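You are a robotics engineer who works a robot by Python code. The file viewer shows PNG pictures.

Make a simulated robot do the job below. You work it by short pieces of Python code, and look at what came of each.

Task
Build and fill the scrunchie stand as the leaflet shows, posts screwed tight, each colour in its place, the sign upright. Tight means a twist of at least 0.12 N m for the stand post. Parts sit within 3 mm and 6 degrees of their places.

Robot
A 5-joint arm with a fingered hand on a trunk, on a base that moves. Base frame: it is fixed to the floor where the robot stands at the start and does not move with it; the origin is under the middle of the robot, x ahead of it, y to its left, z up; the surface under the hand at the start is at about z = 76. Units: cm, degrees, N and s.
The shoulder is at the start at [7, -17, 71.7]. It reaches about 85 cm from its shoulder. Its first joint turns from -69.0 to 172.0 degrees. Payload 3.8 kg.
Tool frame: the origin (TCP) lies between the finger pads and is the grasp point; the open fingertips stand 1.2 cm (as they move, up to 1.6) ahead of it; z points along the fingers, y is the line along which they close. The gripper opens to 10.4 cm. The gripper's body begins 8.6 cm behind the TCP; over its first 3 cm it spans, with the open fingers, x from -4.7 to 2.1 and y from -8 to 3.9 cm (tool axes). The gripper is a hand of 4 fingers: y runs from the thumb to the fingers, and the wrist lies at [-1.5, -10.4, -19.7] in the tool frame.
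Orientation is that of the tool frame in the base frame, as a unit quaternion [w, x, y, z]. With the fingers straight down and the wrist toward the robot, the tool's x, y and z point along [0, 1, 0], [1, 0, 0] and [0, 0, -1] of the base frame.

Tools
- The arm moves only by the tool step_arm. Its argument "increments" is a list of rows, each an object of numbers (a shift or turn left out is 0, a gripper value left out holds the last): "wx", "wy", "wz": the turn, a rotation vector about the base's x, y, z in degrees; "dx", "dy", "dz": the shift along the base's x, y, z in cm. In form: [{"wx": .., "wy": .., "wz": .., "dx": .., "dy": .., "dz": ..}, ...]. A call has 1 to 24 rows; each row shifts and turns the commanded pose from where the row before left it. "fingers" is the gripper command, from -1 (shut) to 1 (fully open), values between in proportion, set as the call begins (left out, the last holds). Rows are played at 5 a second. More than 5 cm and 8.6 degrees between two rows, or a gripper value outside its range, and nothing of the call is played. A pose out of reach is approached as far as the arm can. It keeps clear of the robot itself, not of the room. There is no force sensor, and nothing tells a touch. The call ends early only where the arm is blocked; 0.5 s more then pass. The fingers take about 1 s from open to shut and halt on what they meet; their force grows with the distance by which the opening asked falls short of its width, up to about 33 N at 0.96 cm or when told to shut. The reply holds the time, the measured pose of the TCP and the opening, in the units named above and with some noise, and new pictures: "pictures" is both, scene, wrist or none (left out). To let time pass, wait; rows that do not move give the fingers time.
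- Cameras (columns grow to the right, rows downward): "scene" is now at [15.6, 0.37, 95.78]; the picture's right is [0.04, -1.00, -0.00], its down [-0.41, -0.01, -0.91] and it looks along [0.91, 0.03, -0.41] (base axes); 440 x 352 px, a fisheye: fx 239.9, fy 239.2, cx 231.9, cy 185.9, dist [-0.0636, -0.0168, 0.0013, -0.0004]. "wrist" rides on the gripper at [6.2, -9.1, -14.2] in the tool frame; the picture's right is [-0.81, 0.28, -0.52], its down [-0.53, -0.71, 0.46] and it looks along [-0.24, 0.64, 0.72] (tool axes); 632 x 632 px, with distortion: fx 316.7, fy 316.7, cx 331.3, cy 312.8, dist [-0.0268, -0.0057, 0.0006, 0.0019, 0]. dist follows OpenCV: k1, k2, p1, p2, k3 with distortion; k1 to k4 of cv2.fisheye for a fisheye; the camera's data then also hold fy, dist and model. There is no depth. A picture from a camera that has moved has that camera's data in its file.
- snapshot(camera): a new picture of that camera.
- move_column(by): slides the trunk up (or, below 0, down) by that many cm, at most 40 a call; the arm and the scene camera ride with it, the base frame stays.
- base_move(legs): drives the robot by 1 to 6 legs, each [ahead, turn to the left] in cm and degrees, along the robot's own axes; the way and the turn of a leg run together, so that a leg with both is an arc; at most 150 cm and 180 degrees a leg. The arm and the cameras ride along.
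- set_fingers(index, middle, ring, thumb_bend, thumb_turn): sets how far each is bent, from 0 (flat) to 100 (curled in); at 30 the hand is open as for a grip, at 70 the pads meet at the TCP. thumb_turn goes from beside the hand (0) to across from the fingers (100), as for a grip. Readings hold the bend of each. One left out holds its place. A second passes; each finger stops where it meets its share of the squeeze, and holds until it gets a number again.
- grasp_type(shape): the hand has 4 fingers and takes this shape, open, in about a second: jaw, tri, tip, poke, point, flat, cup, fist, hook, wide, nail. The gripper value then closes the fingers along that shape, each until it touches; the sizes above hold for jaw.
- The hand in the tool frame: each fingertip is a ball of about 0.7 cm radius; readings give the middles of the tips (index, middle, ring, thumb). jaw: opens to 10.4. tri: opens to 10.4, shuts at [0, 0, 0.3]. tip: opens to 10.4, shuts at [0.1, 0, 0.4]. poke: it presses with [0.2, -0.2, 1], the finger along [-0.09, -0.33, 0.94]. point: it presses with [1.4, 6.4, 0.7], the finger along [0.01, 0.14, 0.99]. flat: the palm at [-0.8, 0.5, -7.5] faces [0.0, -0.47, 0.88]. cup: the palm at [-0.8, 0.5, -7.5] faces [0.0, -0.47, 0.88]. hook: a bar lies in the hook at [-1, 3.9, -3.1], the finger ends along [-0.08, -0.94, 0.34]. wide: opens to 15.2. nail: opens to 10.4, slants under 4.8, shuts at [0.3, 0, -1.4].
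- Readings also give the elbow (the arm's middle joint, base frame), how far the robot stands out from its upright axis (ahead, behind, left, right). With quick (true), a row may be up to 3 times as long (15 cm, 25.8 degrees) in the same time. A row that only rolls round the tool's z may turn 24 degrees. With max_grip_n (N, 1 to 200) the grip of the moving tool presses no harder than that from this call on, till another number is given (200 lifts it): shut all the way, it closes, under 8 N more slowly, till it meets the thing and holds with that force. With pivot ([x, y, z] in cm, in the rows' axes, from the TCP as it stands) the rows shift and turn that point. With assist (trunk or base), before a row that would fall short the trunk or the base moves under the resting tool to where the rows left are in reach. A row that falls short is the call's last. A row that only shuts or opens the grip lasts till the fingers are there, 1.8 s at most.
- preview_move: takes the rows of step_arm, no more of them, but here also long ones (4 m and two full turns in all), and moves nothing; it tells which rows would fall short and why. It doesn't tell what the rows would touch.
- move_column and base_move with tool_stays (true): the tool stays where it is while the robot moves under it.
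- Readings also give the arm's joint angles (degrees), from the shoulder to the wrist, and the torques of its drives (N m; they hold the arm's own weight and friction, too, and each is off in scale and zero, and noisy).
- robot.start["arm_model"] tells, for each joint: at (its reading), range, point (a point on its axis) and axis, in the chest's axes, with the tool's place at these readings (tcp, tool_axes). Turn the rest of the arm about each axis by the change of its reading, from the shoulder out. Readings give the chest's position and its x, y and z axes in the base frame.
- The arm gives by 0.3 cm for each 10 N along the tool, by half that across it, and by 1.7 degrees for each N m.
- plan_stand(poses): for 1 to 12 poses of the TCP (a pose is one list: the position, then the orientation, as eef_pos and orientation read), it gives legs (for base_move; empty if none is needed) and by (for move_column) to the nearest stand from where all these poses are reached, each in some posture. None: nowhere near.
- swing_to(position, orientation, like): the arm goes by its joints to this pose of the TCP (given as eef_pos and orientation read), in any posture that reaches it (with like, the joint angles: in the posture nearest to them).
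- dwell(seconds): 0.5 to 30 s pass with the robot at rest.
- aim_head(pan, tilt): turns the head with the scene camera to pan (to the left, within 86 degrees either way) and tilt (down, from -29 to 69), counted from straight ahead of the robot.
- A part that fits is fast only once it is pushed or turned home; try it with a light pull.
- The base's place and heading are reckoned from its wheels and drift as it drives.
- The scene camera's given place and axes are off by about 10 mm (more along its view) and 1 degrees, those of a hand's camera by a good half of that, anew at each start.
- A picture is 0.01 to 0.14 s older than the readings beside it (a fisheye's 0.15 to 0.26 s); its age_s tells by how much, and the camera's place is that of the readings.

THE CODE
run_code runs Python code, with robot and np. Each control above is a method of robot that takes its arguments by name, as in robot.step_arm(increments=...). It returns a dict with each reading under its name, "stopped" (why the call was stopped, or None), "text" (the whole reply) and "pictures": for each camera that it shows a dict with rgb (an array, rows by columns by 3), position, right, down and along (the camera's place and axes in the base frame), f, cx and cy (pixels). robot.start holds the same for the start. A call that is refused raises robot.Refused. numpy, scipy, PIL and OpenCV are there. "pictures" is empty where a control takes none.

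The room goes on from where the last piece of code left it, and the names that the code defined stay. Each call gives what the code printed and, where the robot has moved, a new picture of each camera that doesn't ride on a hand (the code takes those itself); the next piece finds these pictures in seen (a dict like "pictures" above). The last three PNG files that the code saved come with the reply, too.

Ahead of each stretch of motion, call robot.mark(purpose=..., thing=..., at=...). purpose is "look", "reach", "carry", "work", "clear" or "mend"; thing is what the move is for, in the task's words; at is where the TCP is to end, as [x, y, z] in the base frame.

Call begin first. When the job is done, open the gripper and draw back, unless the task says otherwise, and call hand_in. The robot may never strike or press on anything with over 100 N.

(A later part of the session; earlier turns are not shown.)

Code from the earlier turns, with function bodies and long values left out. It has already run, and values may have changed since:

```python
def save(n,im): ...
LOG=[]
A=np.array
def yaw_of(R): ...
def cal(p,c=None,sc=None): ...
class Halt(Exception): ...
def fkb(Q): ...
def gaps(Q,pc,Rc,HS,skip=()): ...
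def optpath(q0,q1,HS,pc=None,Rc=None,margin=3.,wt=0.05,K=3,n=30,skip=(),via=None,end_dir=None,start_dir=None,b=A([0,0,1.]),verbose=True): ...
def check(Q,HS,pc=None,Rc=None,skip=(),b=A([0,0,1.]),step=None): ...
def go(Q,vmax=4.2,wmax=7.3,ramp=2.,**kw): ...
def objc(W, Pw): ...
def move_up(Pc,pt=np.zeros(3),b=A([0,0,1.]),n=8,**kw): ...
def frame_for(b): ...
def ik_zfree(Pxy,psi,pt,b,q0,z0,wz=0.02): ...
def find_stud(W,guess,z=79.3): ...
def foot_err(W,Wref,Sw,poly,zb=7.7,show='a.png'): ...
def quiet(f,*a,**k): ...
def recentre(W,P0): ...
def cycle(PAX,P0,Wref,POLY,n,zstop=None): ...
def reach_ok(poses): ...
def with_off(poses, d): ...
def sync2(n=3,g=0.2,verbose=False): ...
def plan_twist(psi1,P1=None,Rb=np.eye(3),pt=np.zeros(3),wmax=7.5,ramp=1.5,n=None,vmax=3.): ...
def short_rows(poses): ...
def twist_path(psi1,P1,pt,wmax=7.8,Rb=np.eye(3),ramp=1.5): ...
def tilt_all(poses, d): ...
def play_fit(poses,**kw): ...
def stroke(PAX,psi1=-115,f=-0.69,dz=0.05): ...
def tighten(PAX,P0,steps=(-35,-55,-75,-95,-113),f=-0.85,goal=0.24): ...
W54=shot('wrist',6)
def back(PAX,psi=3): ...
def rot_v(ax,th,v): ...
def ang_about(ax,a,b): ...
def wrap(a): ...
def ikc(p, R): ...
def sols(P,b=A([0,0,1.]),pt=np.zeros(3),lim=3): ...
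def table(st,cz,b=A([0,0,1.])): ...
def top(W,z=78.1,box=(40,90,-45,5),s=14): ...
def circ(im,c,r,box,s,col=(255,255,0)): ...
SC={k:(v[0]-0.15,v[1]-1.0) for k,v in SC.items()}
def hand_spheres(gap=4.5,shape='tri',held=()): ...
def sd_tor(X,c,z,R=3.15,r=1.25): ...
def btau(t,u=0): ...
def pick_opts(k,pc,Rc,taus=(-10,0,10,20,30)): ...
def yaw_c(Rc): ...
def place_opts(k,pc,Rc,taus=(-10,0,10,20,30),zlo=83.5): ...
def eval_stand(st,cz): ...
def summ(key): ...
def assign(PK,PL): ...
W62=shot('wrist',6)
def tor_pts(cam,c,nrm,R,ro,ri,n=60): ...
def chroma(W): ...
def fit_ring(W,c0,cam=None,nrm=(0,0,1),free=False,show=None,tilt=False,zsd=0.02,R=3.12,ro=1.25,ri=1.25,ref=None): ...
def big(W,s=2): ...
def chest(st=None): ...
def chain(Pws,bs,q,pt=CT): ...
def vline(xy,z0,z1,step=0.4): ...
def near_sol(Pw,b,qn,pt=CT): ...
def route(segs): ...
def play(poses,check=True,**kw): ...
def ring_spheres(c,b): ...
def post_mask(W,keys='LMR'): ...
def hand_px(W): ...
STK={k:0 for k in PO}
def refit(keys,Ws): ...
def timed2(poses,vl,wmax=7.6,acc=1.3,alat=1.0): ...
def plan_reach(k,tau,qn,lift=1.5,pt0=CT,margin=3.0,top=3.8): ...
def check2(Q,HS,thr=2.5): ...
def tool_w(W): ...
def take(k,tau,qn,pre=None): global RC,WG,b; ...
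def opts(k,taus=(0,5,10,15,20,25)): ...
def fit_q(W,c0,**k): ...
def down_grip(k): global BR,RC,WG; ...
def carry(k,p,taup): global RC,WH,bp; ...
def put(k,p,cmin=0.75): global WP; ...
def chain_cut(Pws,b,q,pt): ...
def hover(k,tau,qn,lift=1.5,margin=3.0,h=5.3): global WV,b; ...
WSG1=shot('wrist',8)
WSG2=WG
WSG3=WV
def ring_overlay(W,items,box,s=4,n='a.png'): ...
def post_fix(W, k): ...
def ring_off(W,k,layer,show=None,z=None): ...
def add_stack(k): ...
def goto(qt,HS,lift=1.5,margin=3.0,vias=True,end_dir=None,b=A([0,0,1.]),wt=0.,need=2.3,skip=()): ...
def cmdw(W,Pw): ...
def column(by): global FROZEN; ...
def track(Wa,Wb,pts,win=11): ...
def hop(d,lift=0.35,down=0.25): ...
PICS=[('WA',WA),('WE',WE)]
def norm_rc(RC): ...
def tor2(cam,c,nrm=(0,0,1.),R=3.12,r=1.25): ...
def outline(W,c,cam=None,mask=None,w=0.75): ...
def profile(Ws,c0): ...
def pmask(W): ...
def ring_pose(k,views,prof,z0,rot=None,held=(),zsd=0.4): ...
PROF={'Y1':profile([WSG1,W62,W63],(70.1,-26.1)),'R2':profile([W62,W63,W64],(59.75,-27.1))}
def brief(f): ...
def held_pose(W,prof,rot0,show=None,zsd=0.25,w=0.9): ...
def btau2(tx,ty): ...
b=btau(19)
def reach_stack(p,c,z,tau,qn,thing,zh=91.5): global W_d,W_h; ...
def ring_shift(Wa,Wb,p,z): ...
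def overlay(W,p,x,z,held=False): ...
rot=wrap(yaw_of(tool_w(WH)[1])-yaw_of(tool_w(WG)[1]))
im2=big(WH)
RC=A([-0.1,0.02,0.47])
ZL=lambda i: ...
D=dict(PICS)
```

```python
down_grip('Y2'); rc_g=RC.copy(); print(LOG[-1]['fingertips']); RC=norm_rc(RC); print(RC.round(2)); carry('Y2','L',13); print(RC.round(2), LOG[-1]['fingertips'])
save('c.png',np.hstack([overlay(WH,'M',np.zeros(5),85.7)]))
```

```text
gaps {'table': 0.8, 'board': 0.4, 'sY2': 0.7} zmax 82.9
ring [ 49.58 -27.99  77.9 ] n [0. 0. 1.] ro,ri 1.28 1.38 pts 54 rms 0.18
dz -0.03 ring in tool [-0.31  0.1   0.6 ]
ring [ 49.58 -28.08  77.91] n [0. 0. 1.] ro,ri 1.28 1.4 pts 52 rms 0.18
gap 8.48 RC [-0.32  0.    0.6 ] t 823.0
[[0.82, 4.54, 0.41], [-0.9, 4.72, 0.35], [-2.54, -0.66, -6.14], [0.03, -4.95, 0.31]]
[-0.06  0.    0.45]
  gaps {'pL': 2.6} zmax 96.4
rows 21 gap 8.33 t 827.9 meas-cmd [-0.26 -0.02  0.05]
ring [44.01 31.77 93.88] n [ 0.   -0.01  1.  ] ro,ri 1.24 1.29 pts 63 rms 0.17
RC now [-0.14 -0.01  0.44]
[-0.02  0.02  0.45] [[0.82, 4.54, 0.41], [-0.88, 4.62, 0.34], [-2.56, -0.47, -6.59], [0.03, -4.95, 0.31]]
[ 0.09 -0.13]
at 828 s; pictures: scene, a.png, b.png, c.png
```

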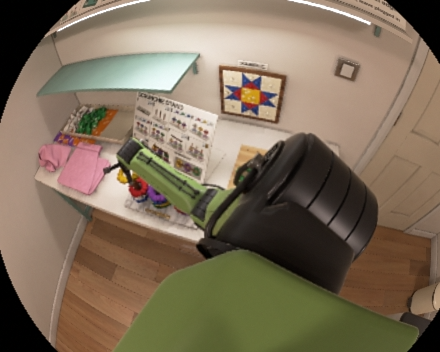

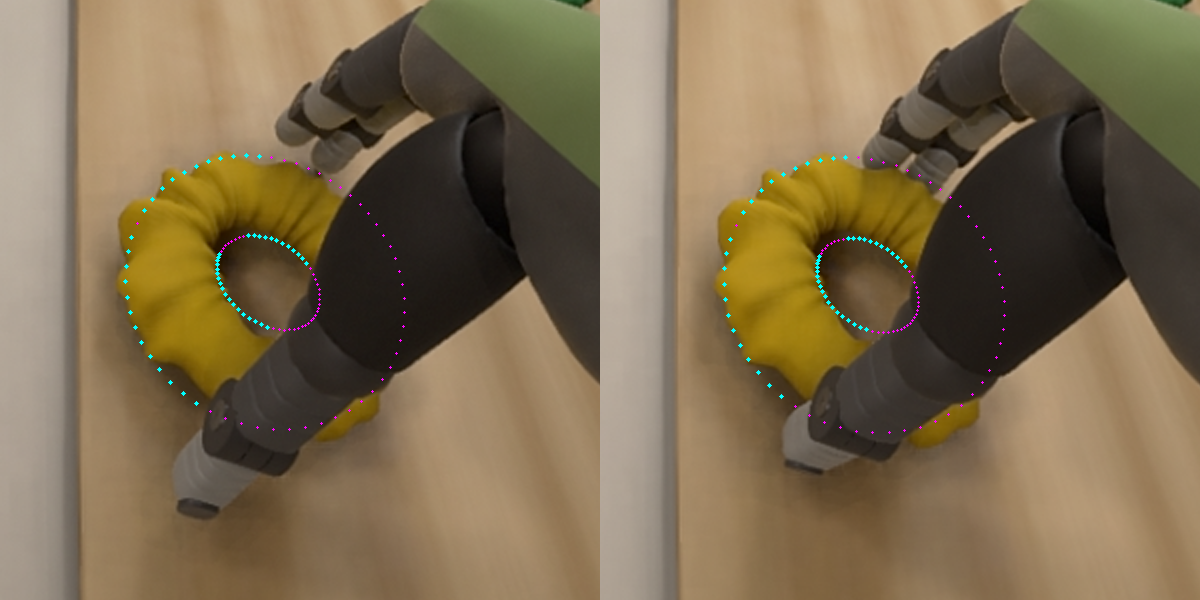

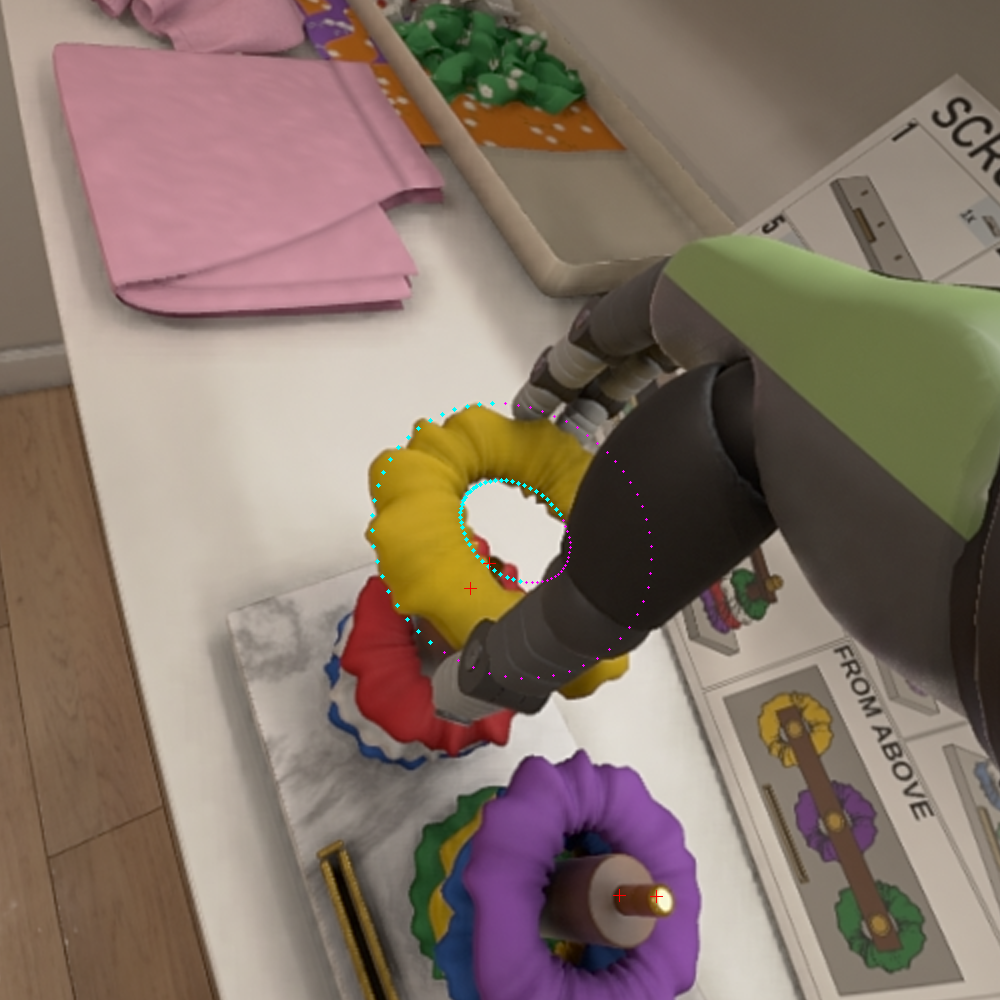

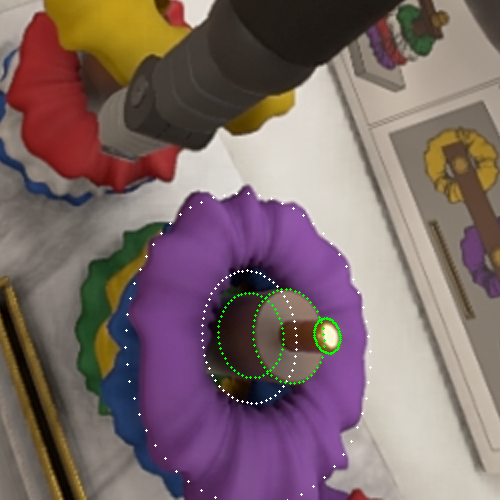

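```python
RC=A([-0.1,-0.08,0.5])
robot.mark(purpose="carry",thing="yellow scrunchie to the left post",at=[44.05,31.87,86.5])
put('Y2','L'); print(STK)
D=dict(PICS)
save('b.png',np.hstack([overlay(D['Y2held'],'L',np.zeros(5),86.2),overlay(D['Y2put'],'L',np.zeros(5),85.7)]))
```

```text
release z 86.22 rest 85.66999999999999 yaw 52
gap 8.22 dz 0.11 F [-0.2  1.   0.4]
ring [44.04 31.62 85.66] n [0. 0. 1.] ro,ri 1.25 1.25 pts 26 rms 0.17
off post [-0.01 -0.25] t 834.4
{'L': 4, 'M': 4, 'R': 3}
[ 0.04 -0.2 ]
[ 0.03 -0.21]
at 834 s; pictures: scene, c.png, b.png
```

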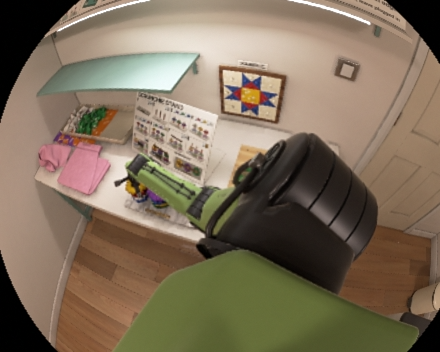

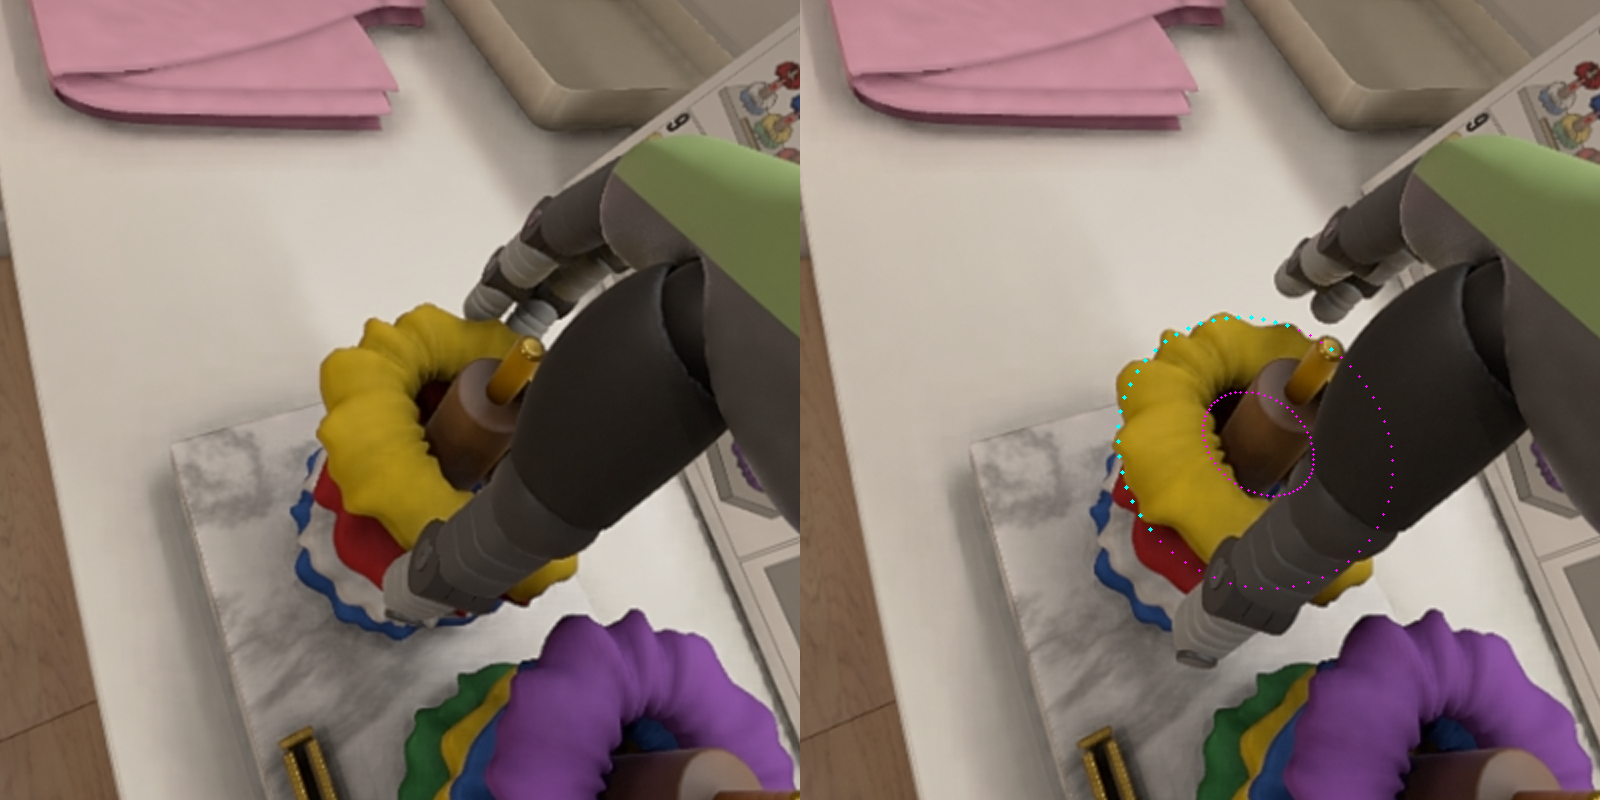

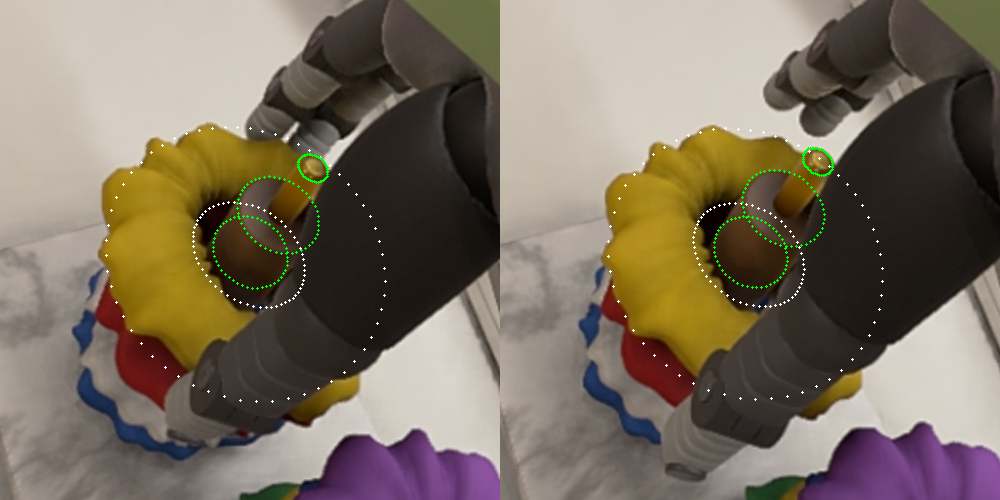

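```python
try:
    hover('G1',13,[-18,38,68,-28,89],lift=4.5,h=5.3)
except Halt as e: print('Halt',e)
PICS.append(('G1board',WV)); save('b.png',big(WV))
```

```text
gaps {} zmax 92.5
  slack 0.6 len 50
ring [67.91 -4.97 77.9 ] n [0. 0. 1.] ro,ri 1.21 1.27 pts 83 rms 0.16
rows 21 t 838.9 shift [-0.09 -0.02] meas-cmd [-0.06 -0.05  0.07]
at 839 s; pictures: scene, a.png, b.png
```

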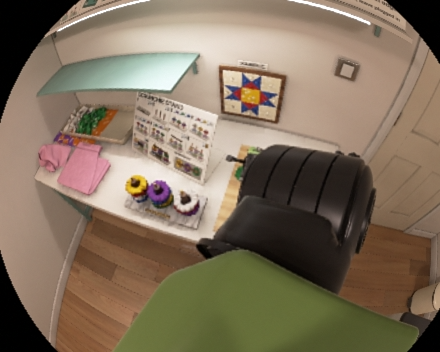

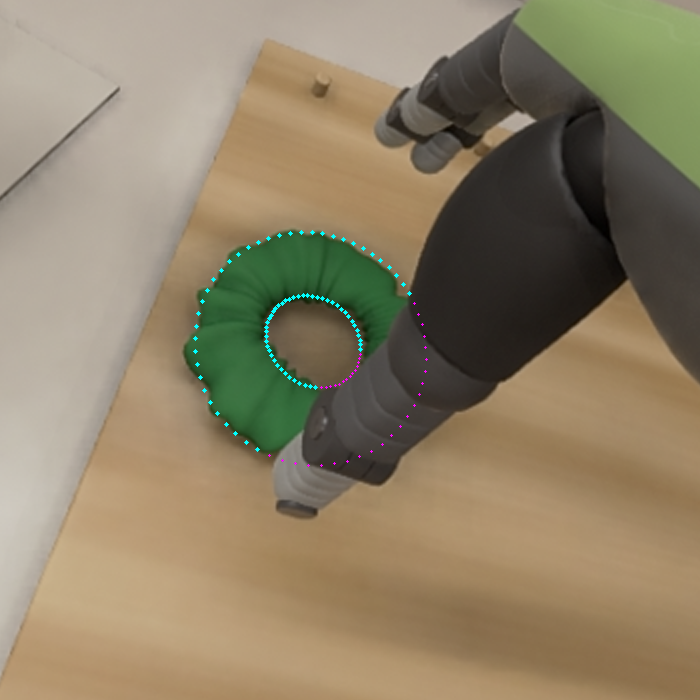

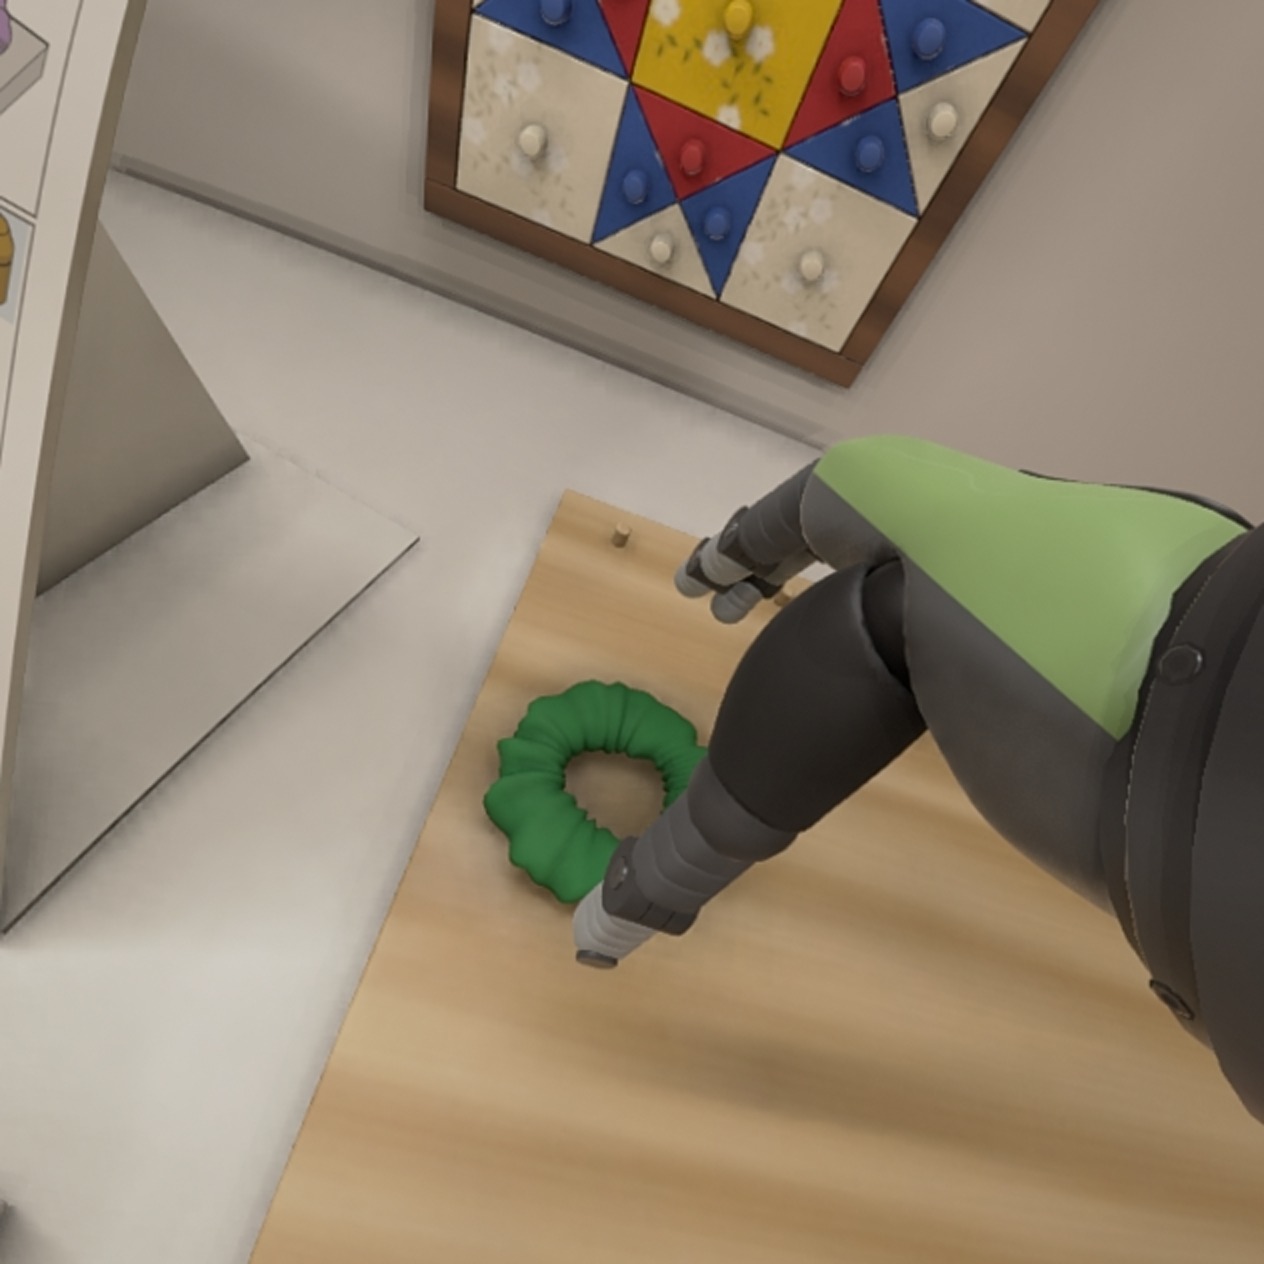

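```python
down_grip('G1'); rc_g=RC.copy(); print(LOG[-1]['fingertips']); RC=norm_rc(RC); print(RC.round(2)); carry('G1','R',13); print(RC.round(2), LOG[-1]['fingertips'])
save('c.png',np.hstack([overlay(WH,'M',np.zeros(5),85.7),overlay(WH,'L',np.zeros(5),85.7)]))
```

```text
gaps {'table': 0.8, 'board': 0.4, 'sG1': 0.7} zmax 83.8
ring [68.07 -4.88 77.9 ] n [ 0. -0.  1.] ro,ri 1.25 1.26 pts 67 rms 0.15
dz -0.04 ring in tool [-0.08  0.21  0.59]
ring [68.07 -4.97 77.9 ] n [ 0. -0.  1.] ro,ri 1.25 1.26 pts 64 rms 0.14
gap 8.38 RC [-0.17  0.18  0.61] t 841.8
[[0.9, 4.69, 0.41], [-0.95, 4.72, 0.36], [-2.55, -0.71, -5.99], [0.0, -4.77, 0.35]]
[0.05 0.07 0.45]
  gaps {'pR': 2.6} zmax 95.7
rows 13 gap 8.38 t 844.9 meas-cmd [ 0.07  0.05 -0.04]
ring [46.4  10.85 93.8 ] n [ 0.   -0.01  1.  ] ro,ri 1.24 1.25 pts 64 rms 0.15
RC now [-0.09  0.03  0.42]
[0.05 0.06 0.45] [[0.9, 4.69, 0.41], [-0.95, 4.72, 0.36], [-2.48, -0.51, -6.53], [0.0, -4.77, 0.35]]
[-0.04  0.09]
[0.01 0.07]
at 845 s; pictures: scene, a.png, b.png, c.png
```

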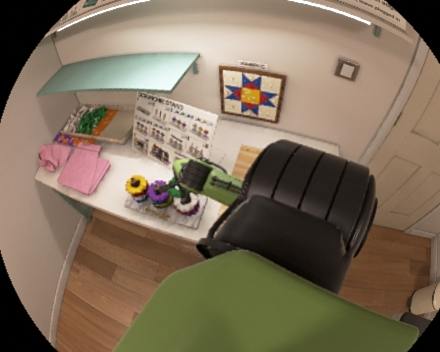

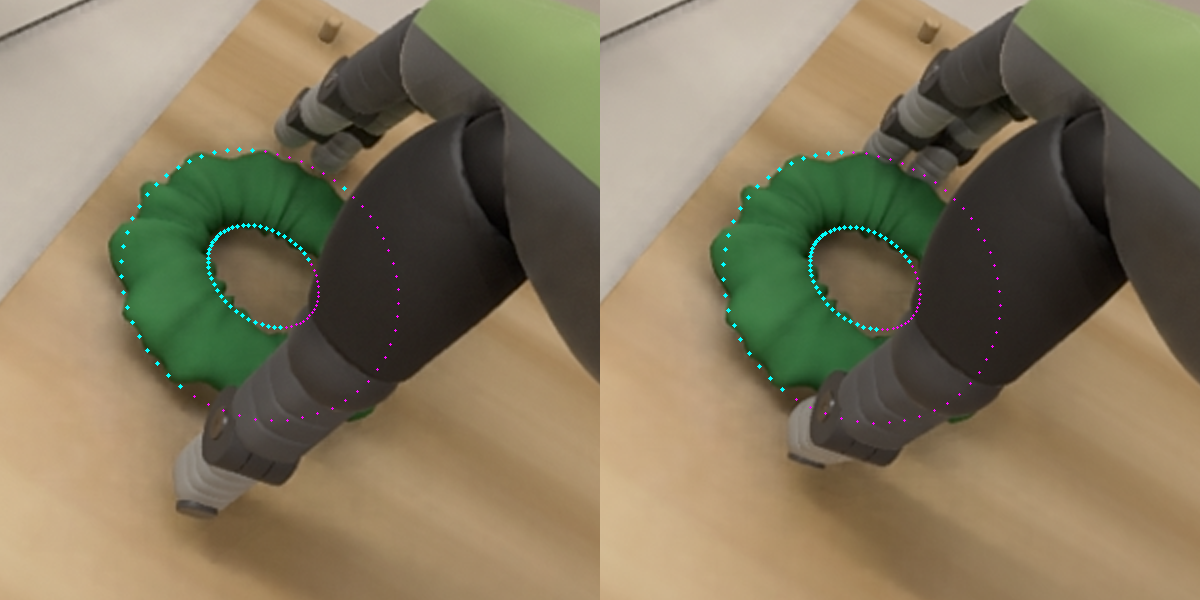

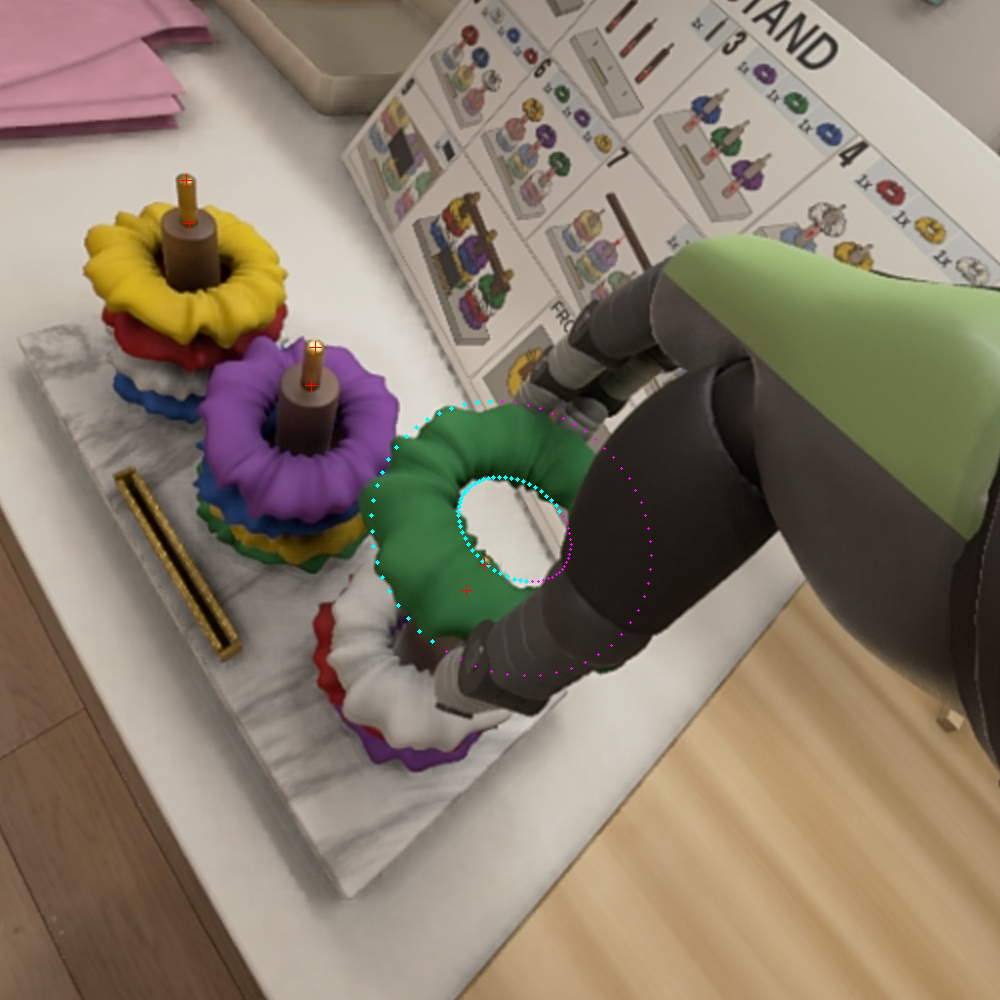

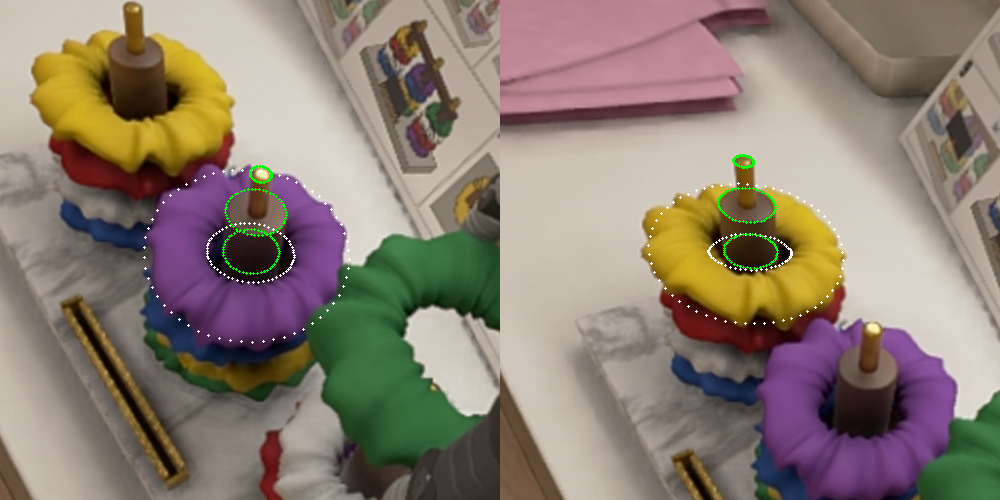

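```python
RC=A([-0.08,0.02,0.5])
robot.mark(purpose="carry",thing="green scrunchie to the right post",at=[46.22,10.88,86.5])
put('G1','R'); print(STK)
D=dict(PICS)
save('b.png',np.hstack([overlay(D['G1held'],'R',np.zeros(5),86.2),overlay(D['G1put'],'R',np.zeros(5),85.7)]))
save('a.png',big(D['G1put']))
```

```text
release z 86.22 rest 85.66999999999999 yaw 42
gap 8.39 dz 0.0 F [0.2 0.4 0.3]
ring [46.36 11.03 85.67] n [0. 0. 1.] ro,ri 1.26 1.26 pts 29 rms 0.15
off post [0.14 0.15] t 847.7
{'L': 4, 'M': 4, 'R': 4}
[-0.1  -0.03]
[-0.06 -0.03]
at 848 s; pictures: scene, c.png, b.png, a.png
```

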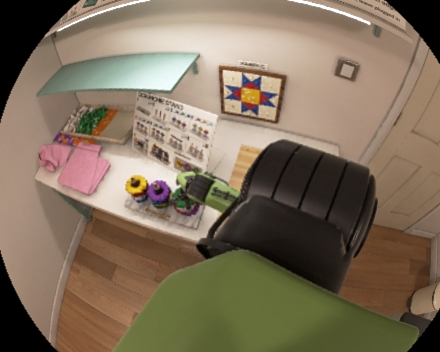

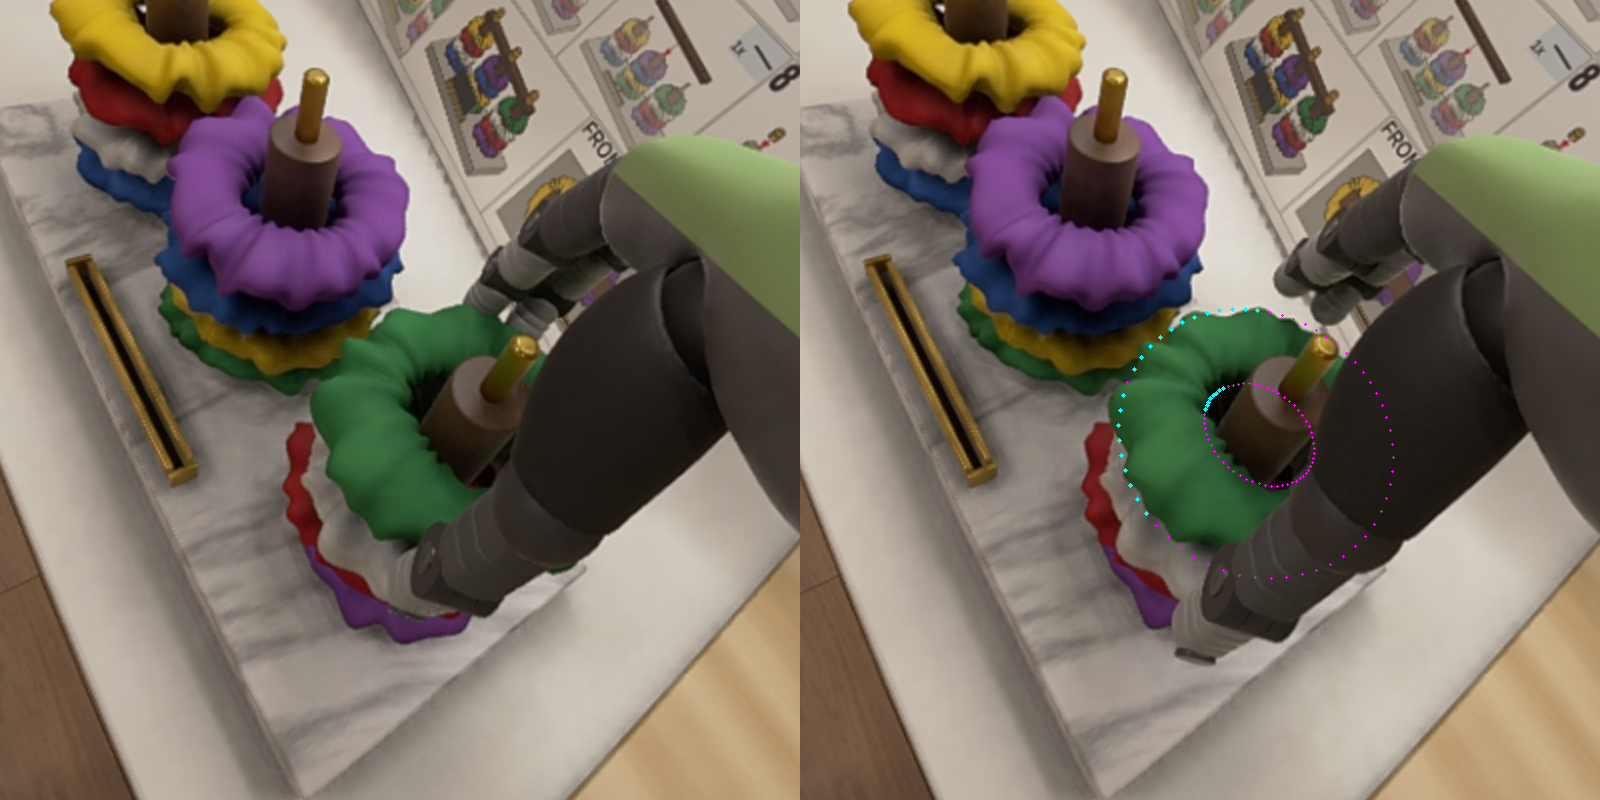

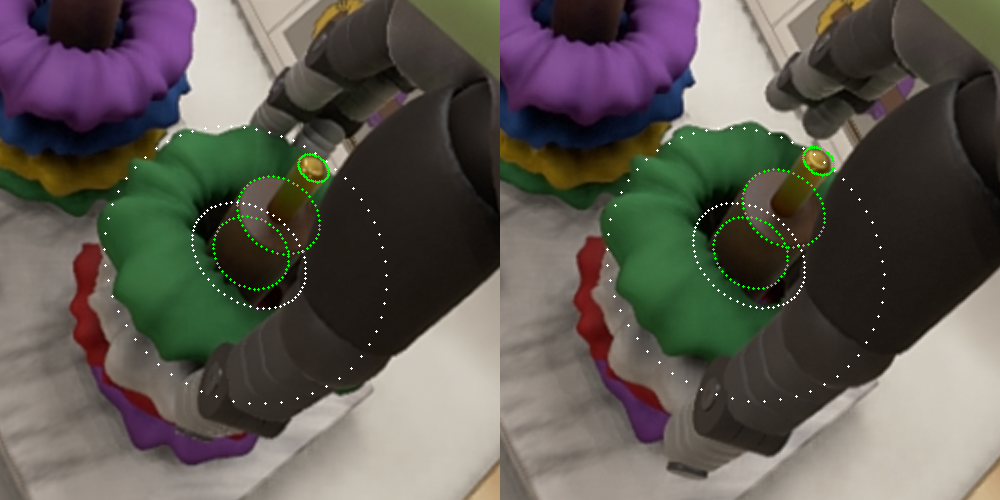

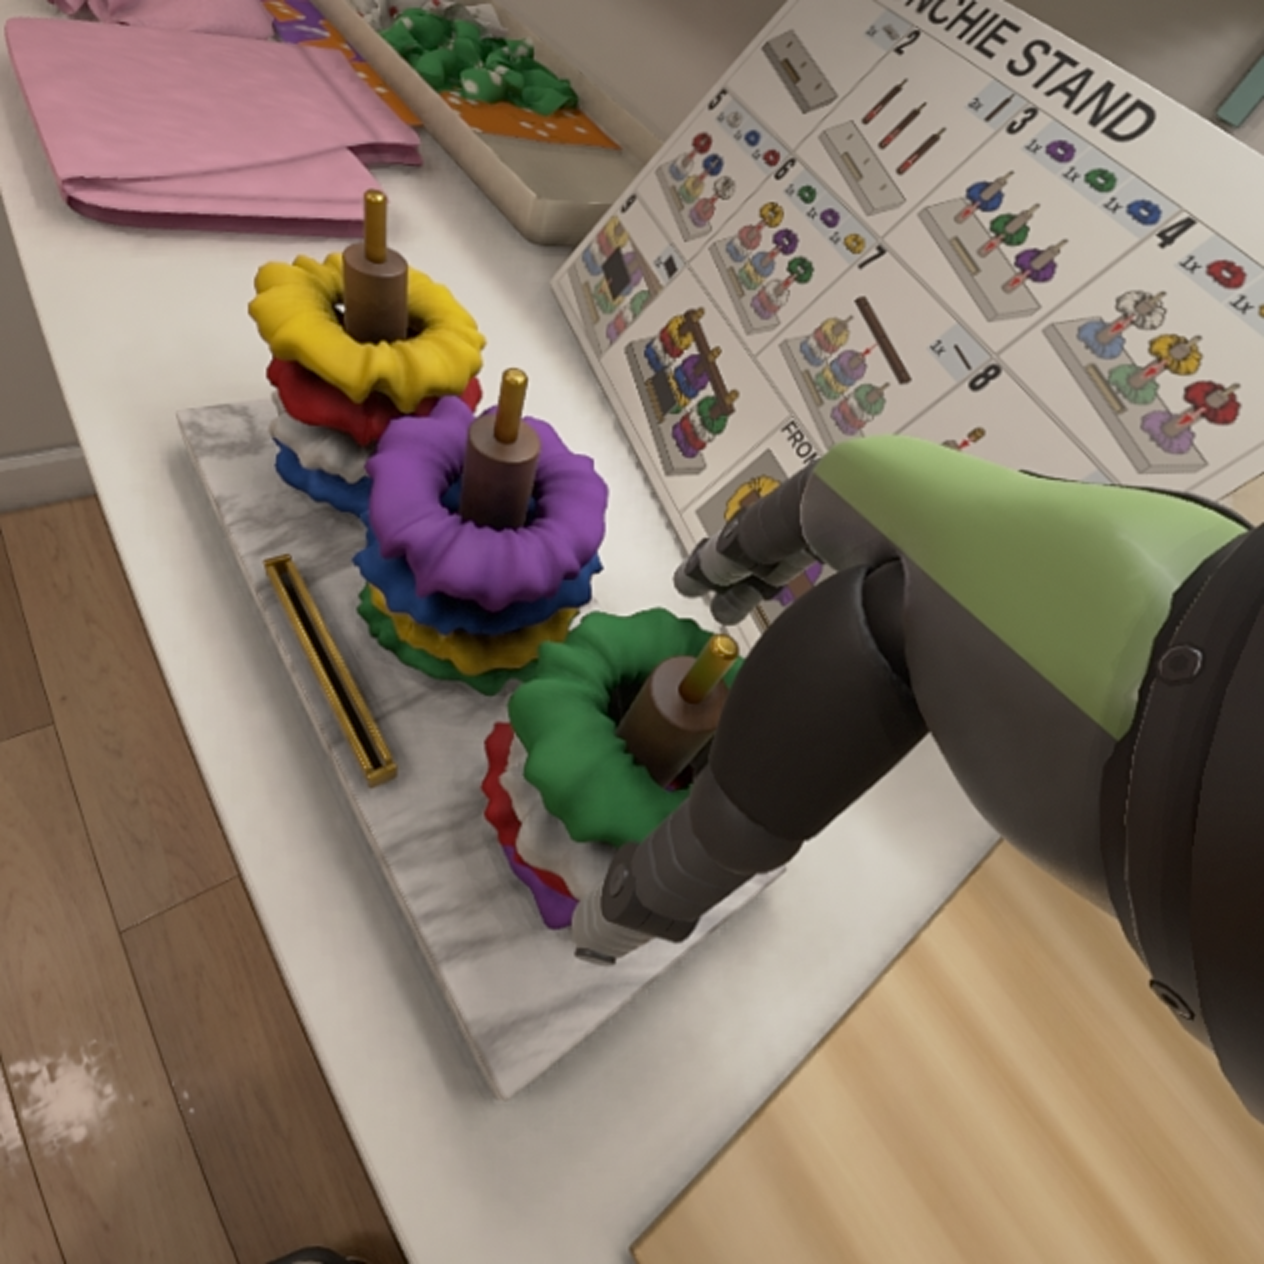

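```python
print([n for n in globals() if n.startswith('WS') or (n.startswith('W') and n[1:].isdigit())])
for n in ('WSG1','WSG2','WSG3','W62','W54'):
    W=globals()[n]; print(n,cal(W)['position'].round(1),W['st']['robot x, y, heading'],W['st']['t'])
save('a.png',big(WSG1)); save('b.png',big(WSG2)); save('c.png',big(WSG3))
```

```text
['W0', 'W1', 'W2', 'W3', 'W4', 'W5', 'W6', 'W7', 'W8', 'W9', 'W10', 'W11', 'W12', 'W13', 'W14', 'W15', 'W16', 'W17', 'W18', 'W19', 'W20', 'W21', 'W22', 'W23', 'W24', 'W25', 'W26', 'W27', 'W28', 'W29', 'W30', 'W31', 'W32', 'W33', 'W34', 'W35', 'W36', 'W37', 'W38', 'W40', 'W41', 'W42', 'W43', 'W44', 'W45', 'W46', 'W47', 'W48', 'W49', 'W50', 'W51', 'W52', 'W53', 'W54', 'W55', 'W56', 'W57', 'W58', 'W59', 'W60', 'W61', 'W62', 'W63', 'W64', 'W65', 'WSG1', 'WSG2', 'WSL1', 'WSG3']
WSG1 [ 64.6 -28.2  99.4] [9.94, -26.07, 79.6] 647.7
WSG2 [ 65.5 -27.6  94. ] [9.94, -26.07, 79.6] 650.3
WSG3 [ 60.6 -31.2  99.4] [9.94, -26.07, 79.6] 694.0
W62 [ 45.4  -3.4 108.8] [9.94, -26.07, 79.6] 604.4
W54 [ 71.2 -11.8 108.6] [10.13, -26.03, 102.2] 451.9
at 848 s; pictures: a.png, b.png, c.png
```

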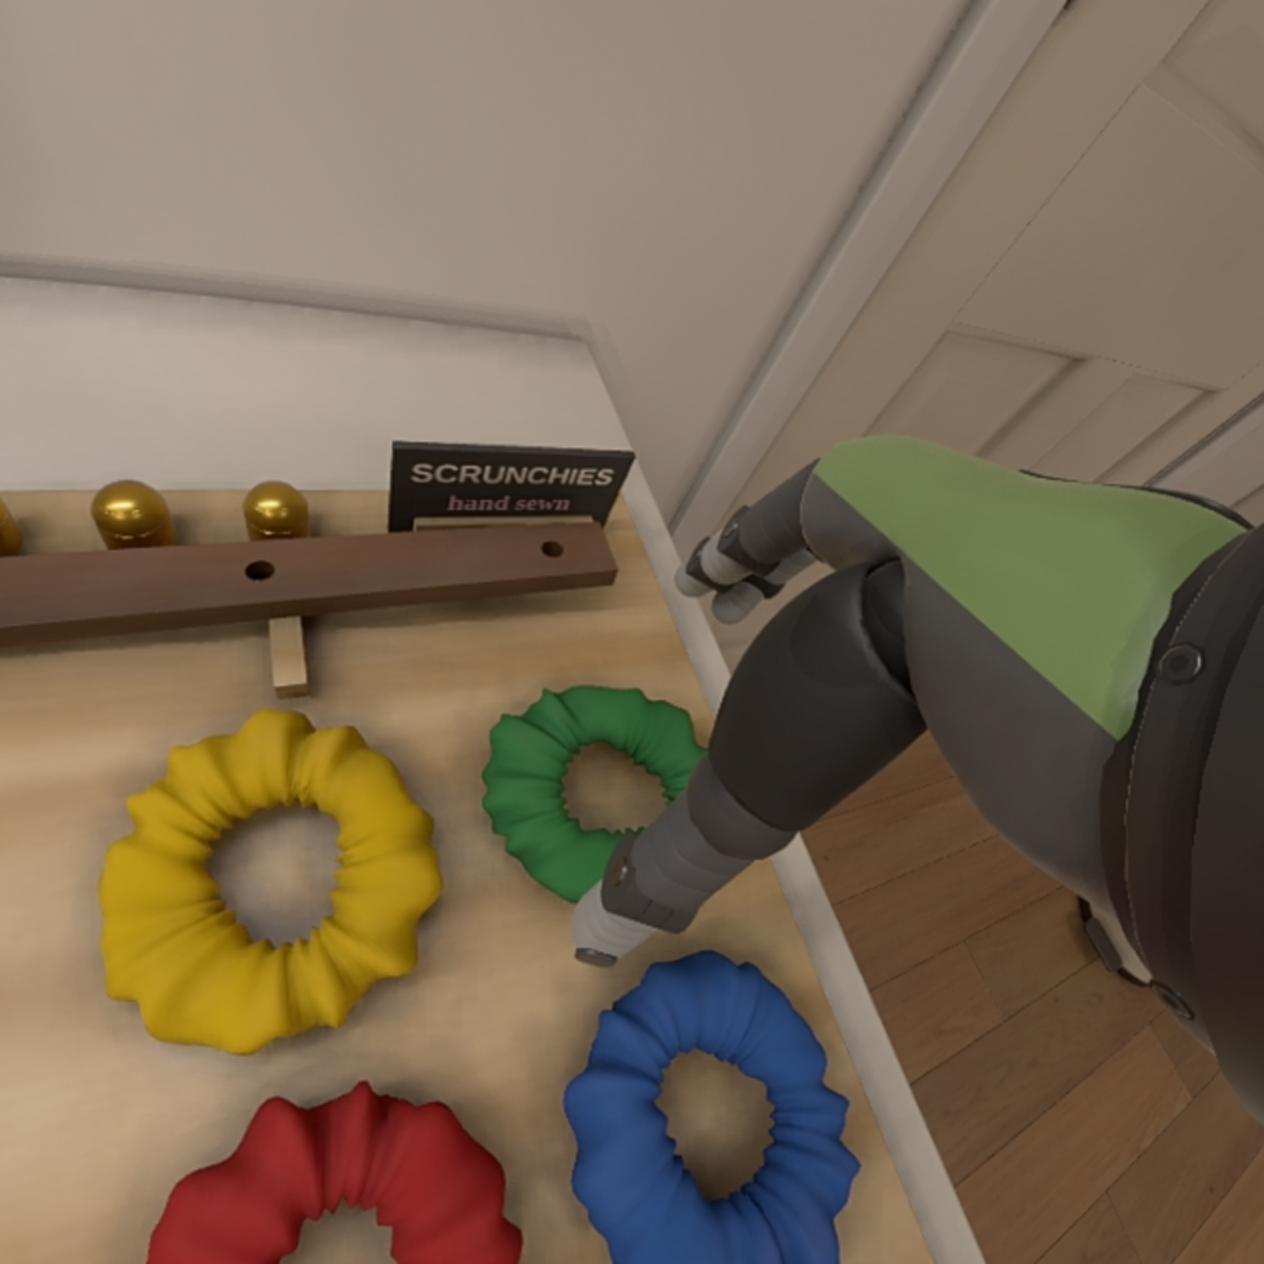

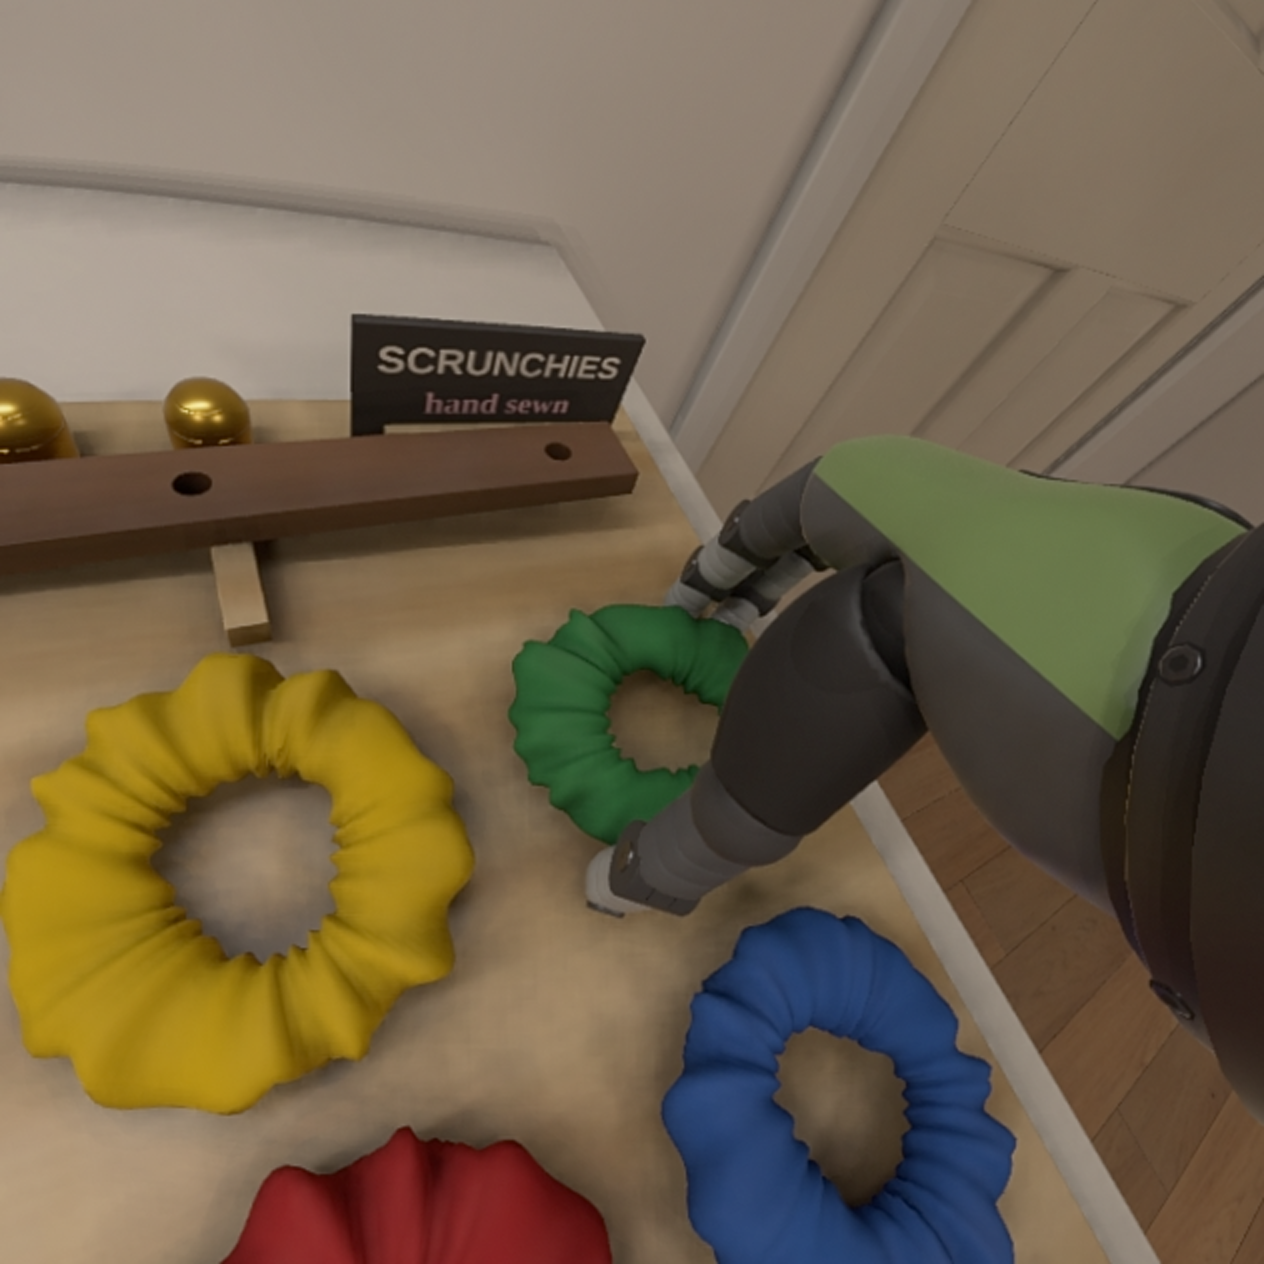

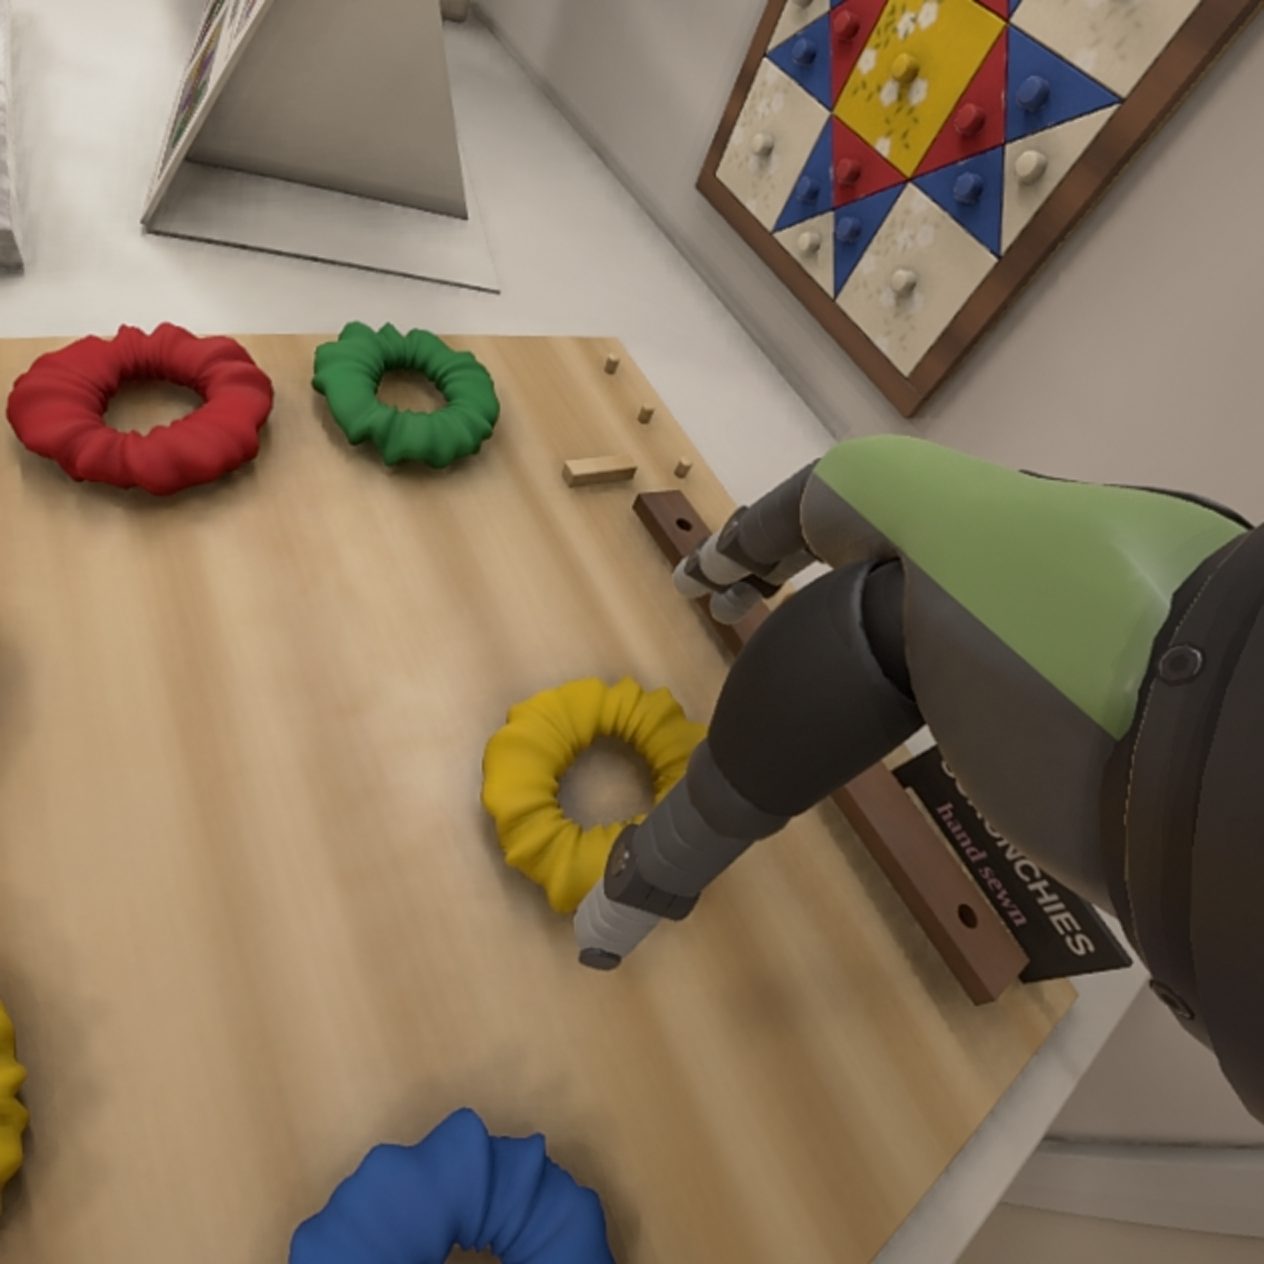

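```python
save('a.png',big(W62)); save('b.png',big(W54))
D=dict(PICS); print([(k,cal(v)['position'].round(0)) for k,v in D.items() if cal(v)['position'][1]<-15])
```

```text
[('B2board', array([ 55., -46.,  99.])), ('W2board', array([ 47., -48.,  99.])), ('P2board', array([ 42., -26.,  99.])), ('Y2board', array([ 45., -38.,  99.]))]
at 848 s; pictures: a.png, b.png
```

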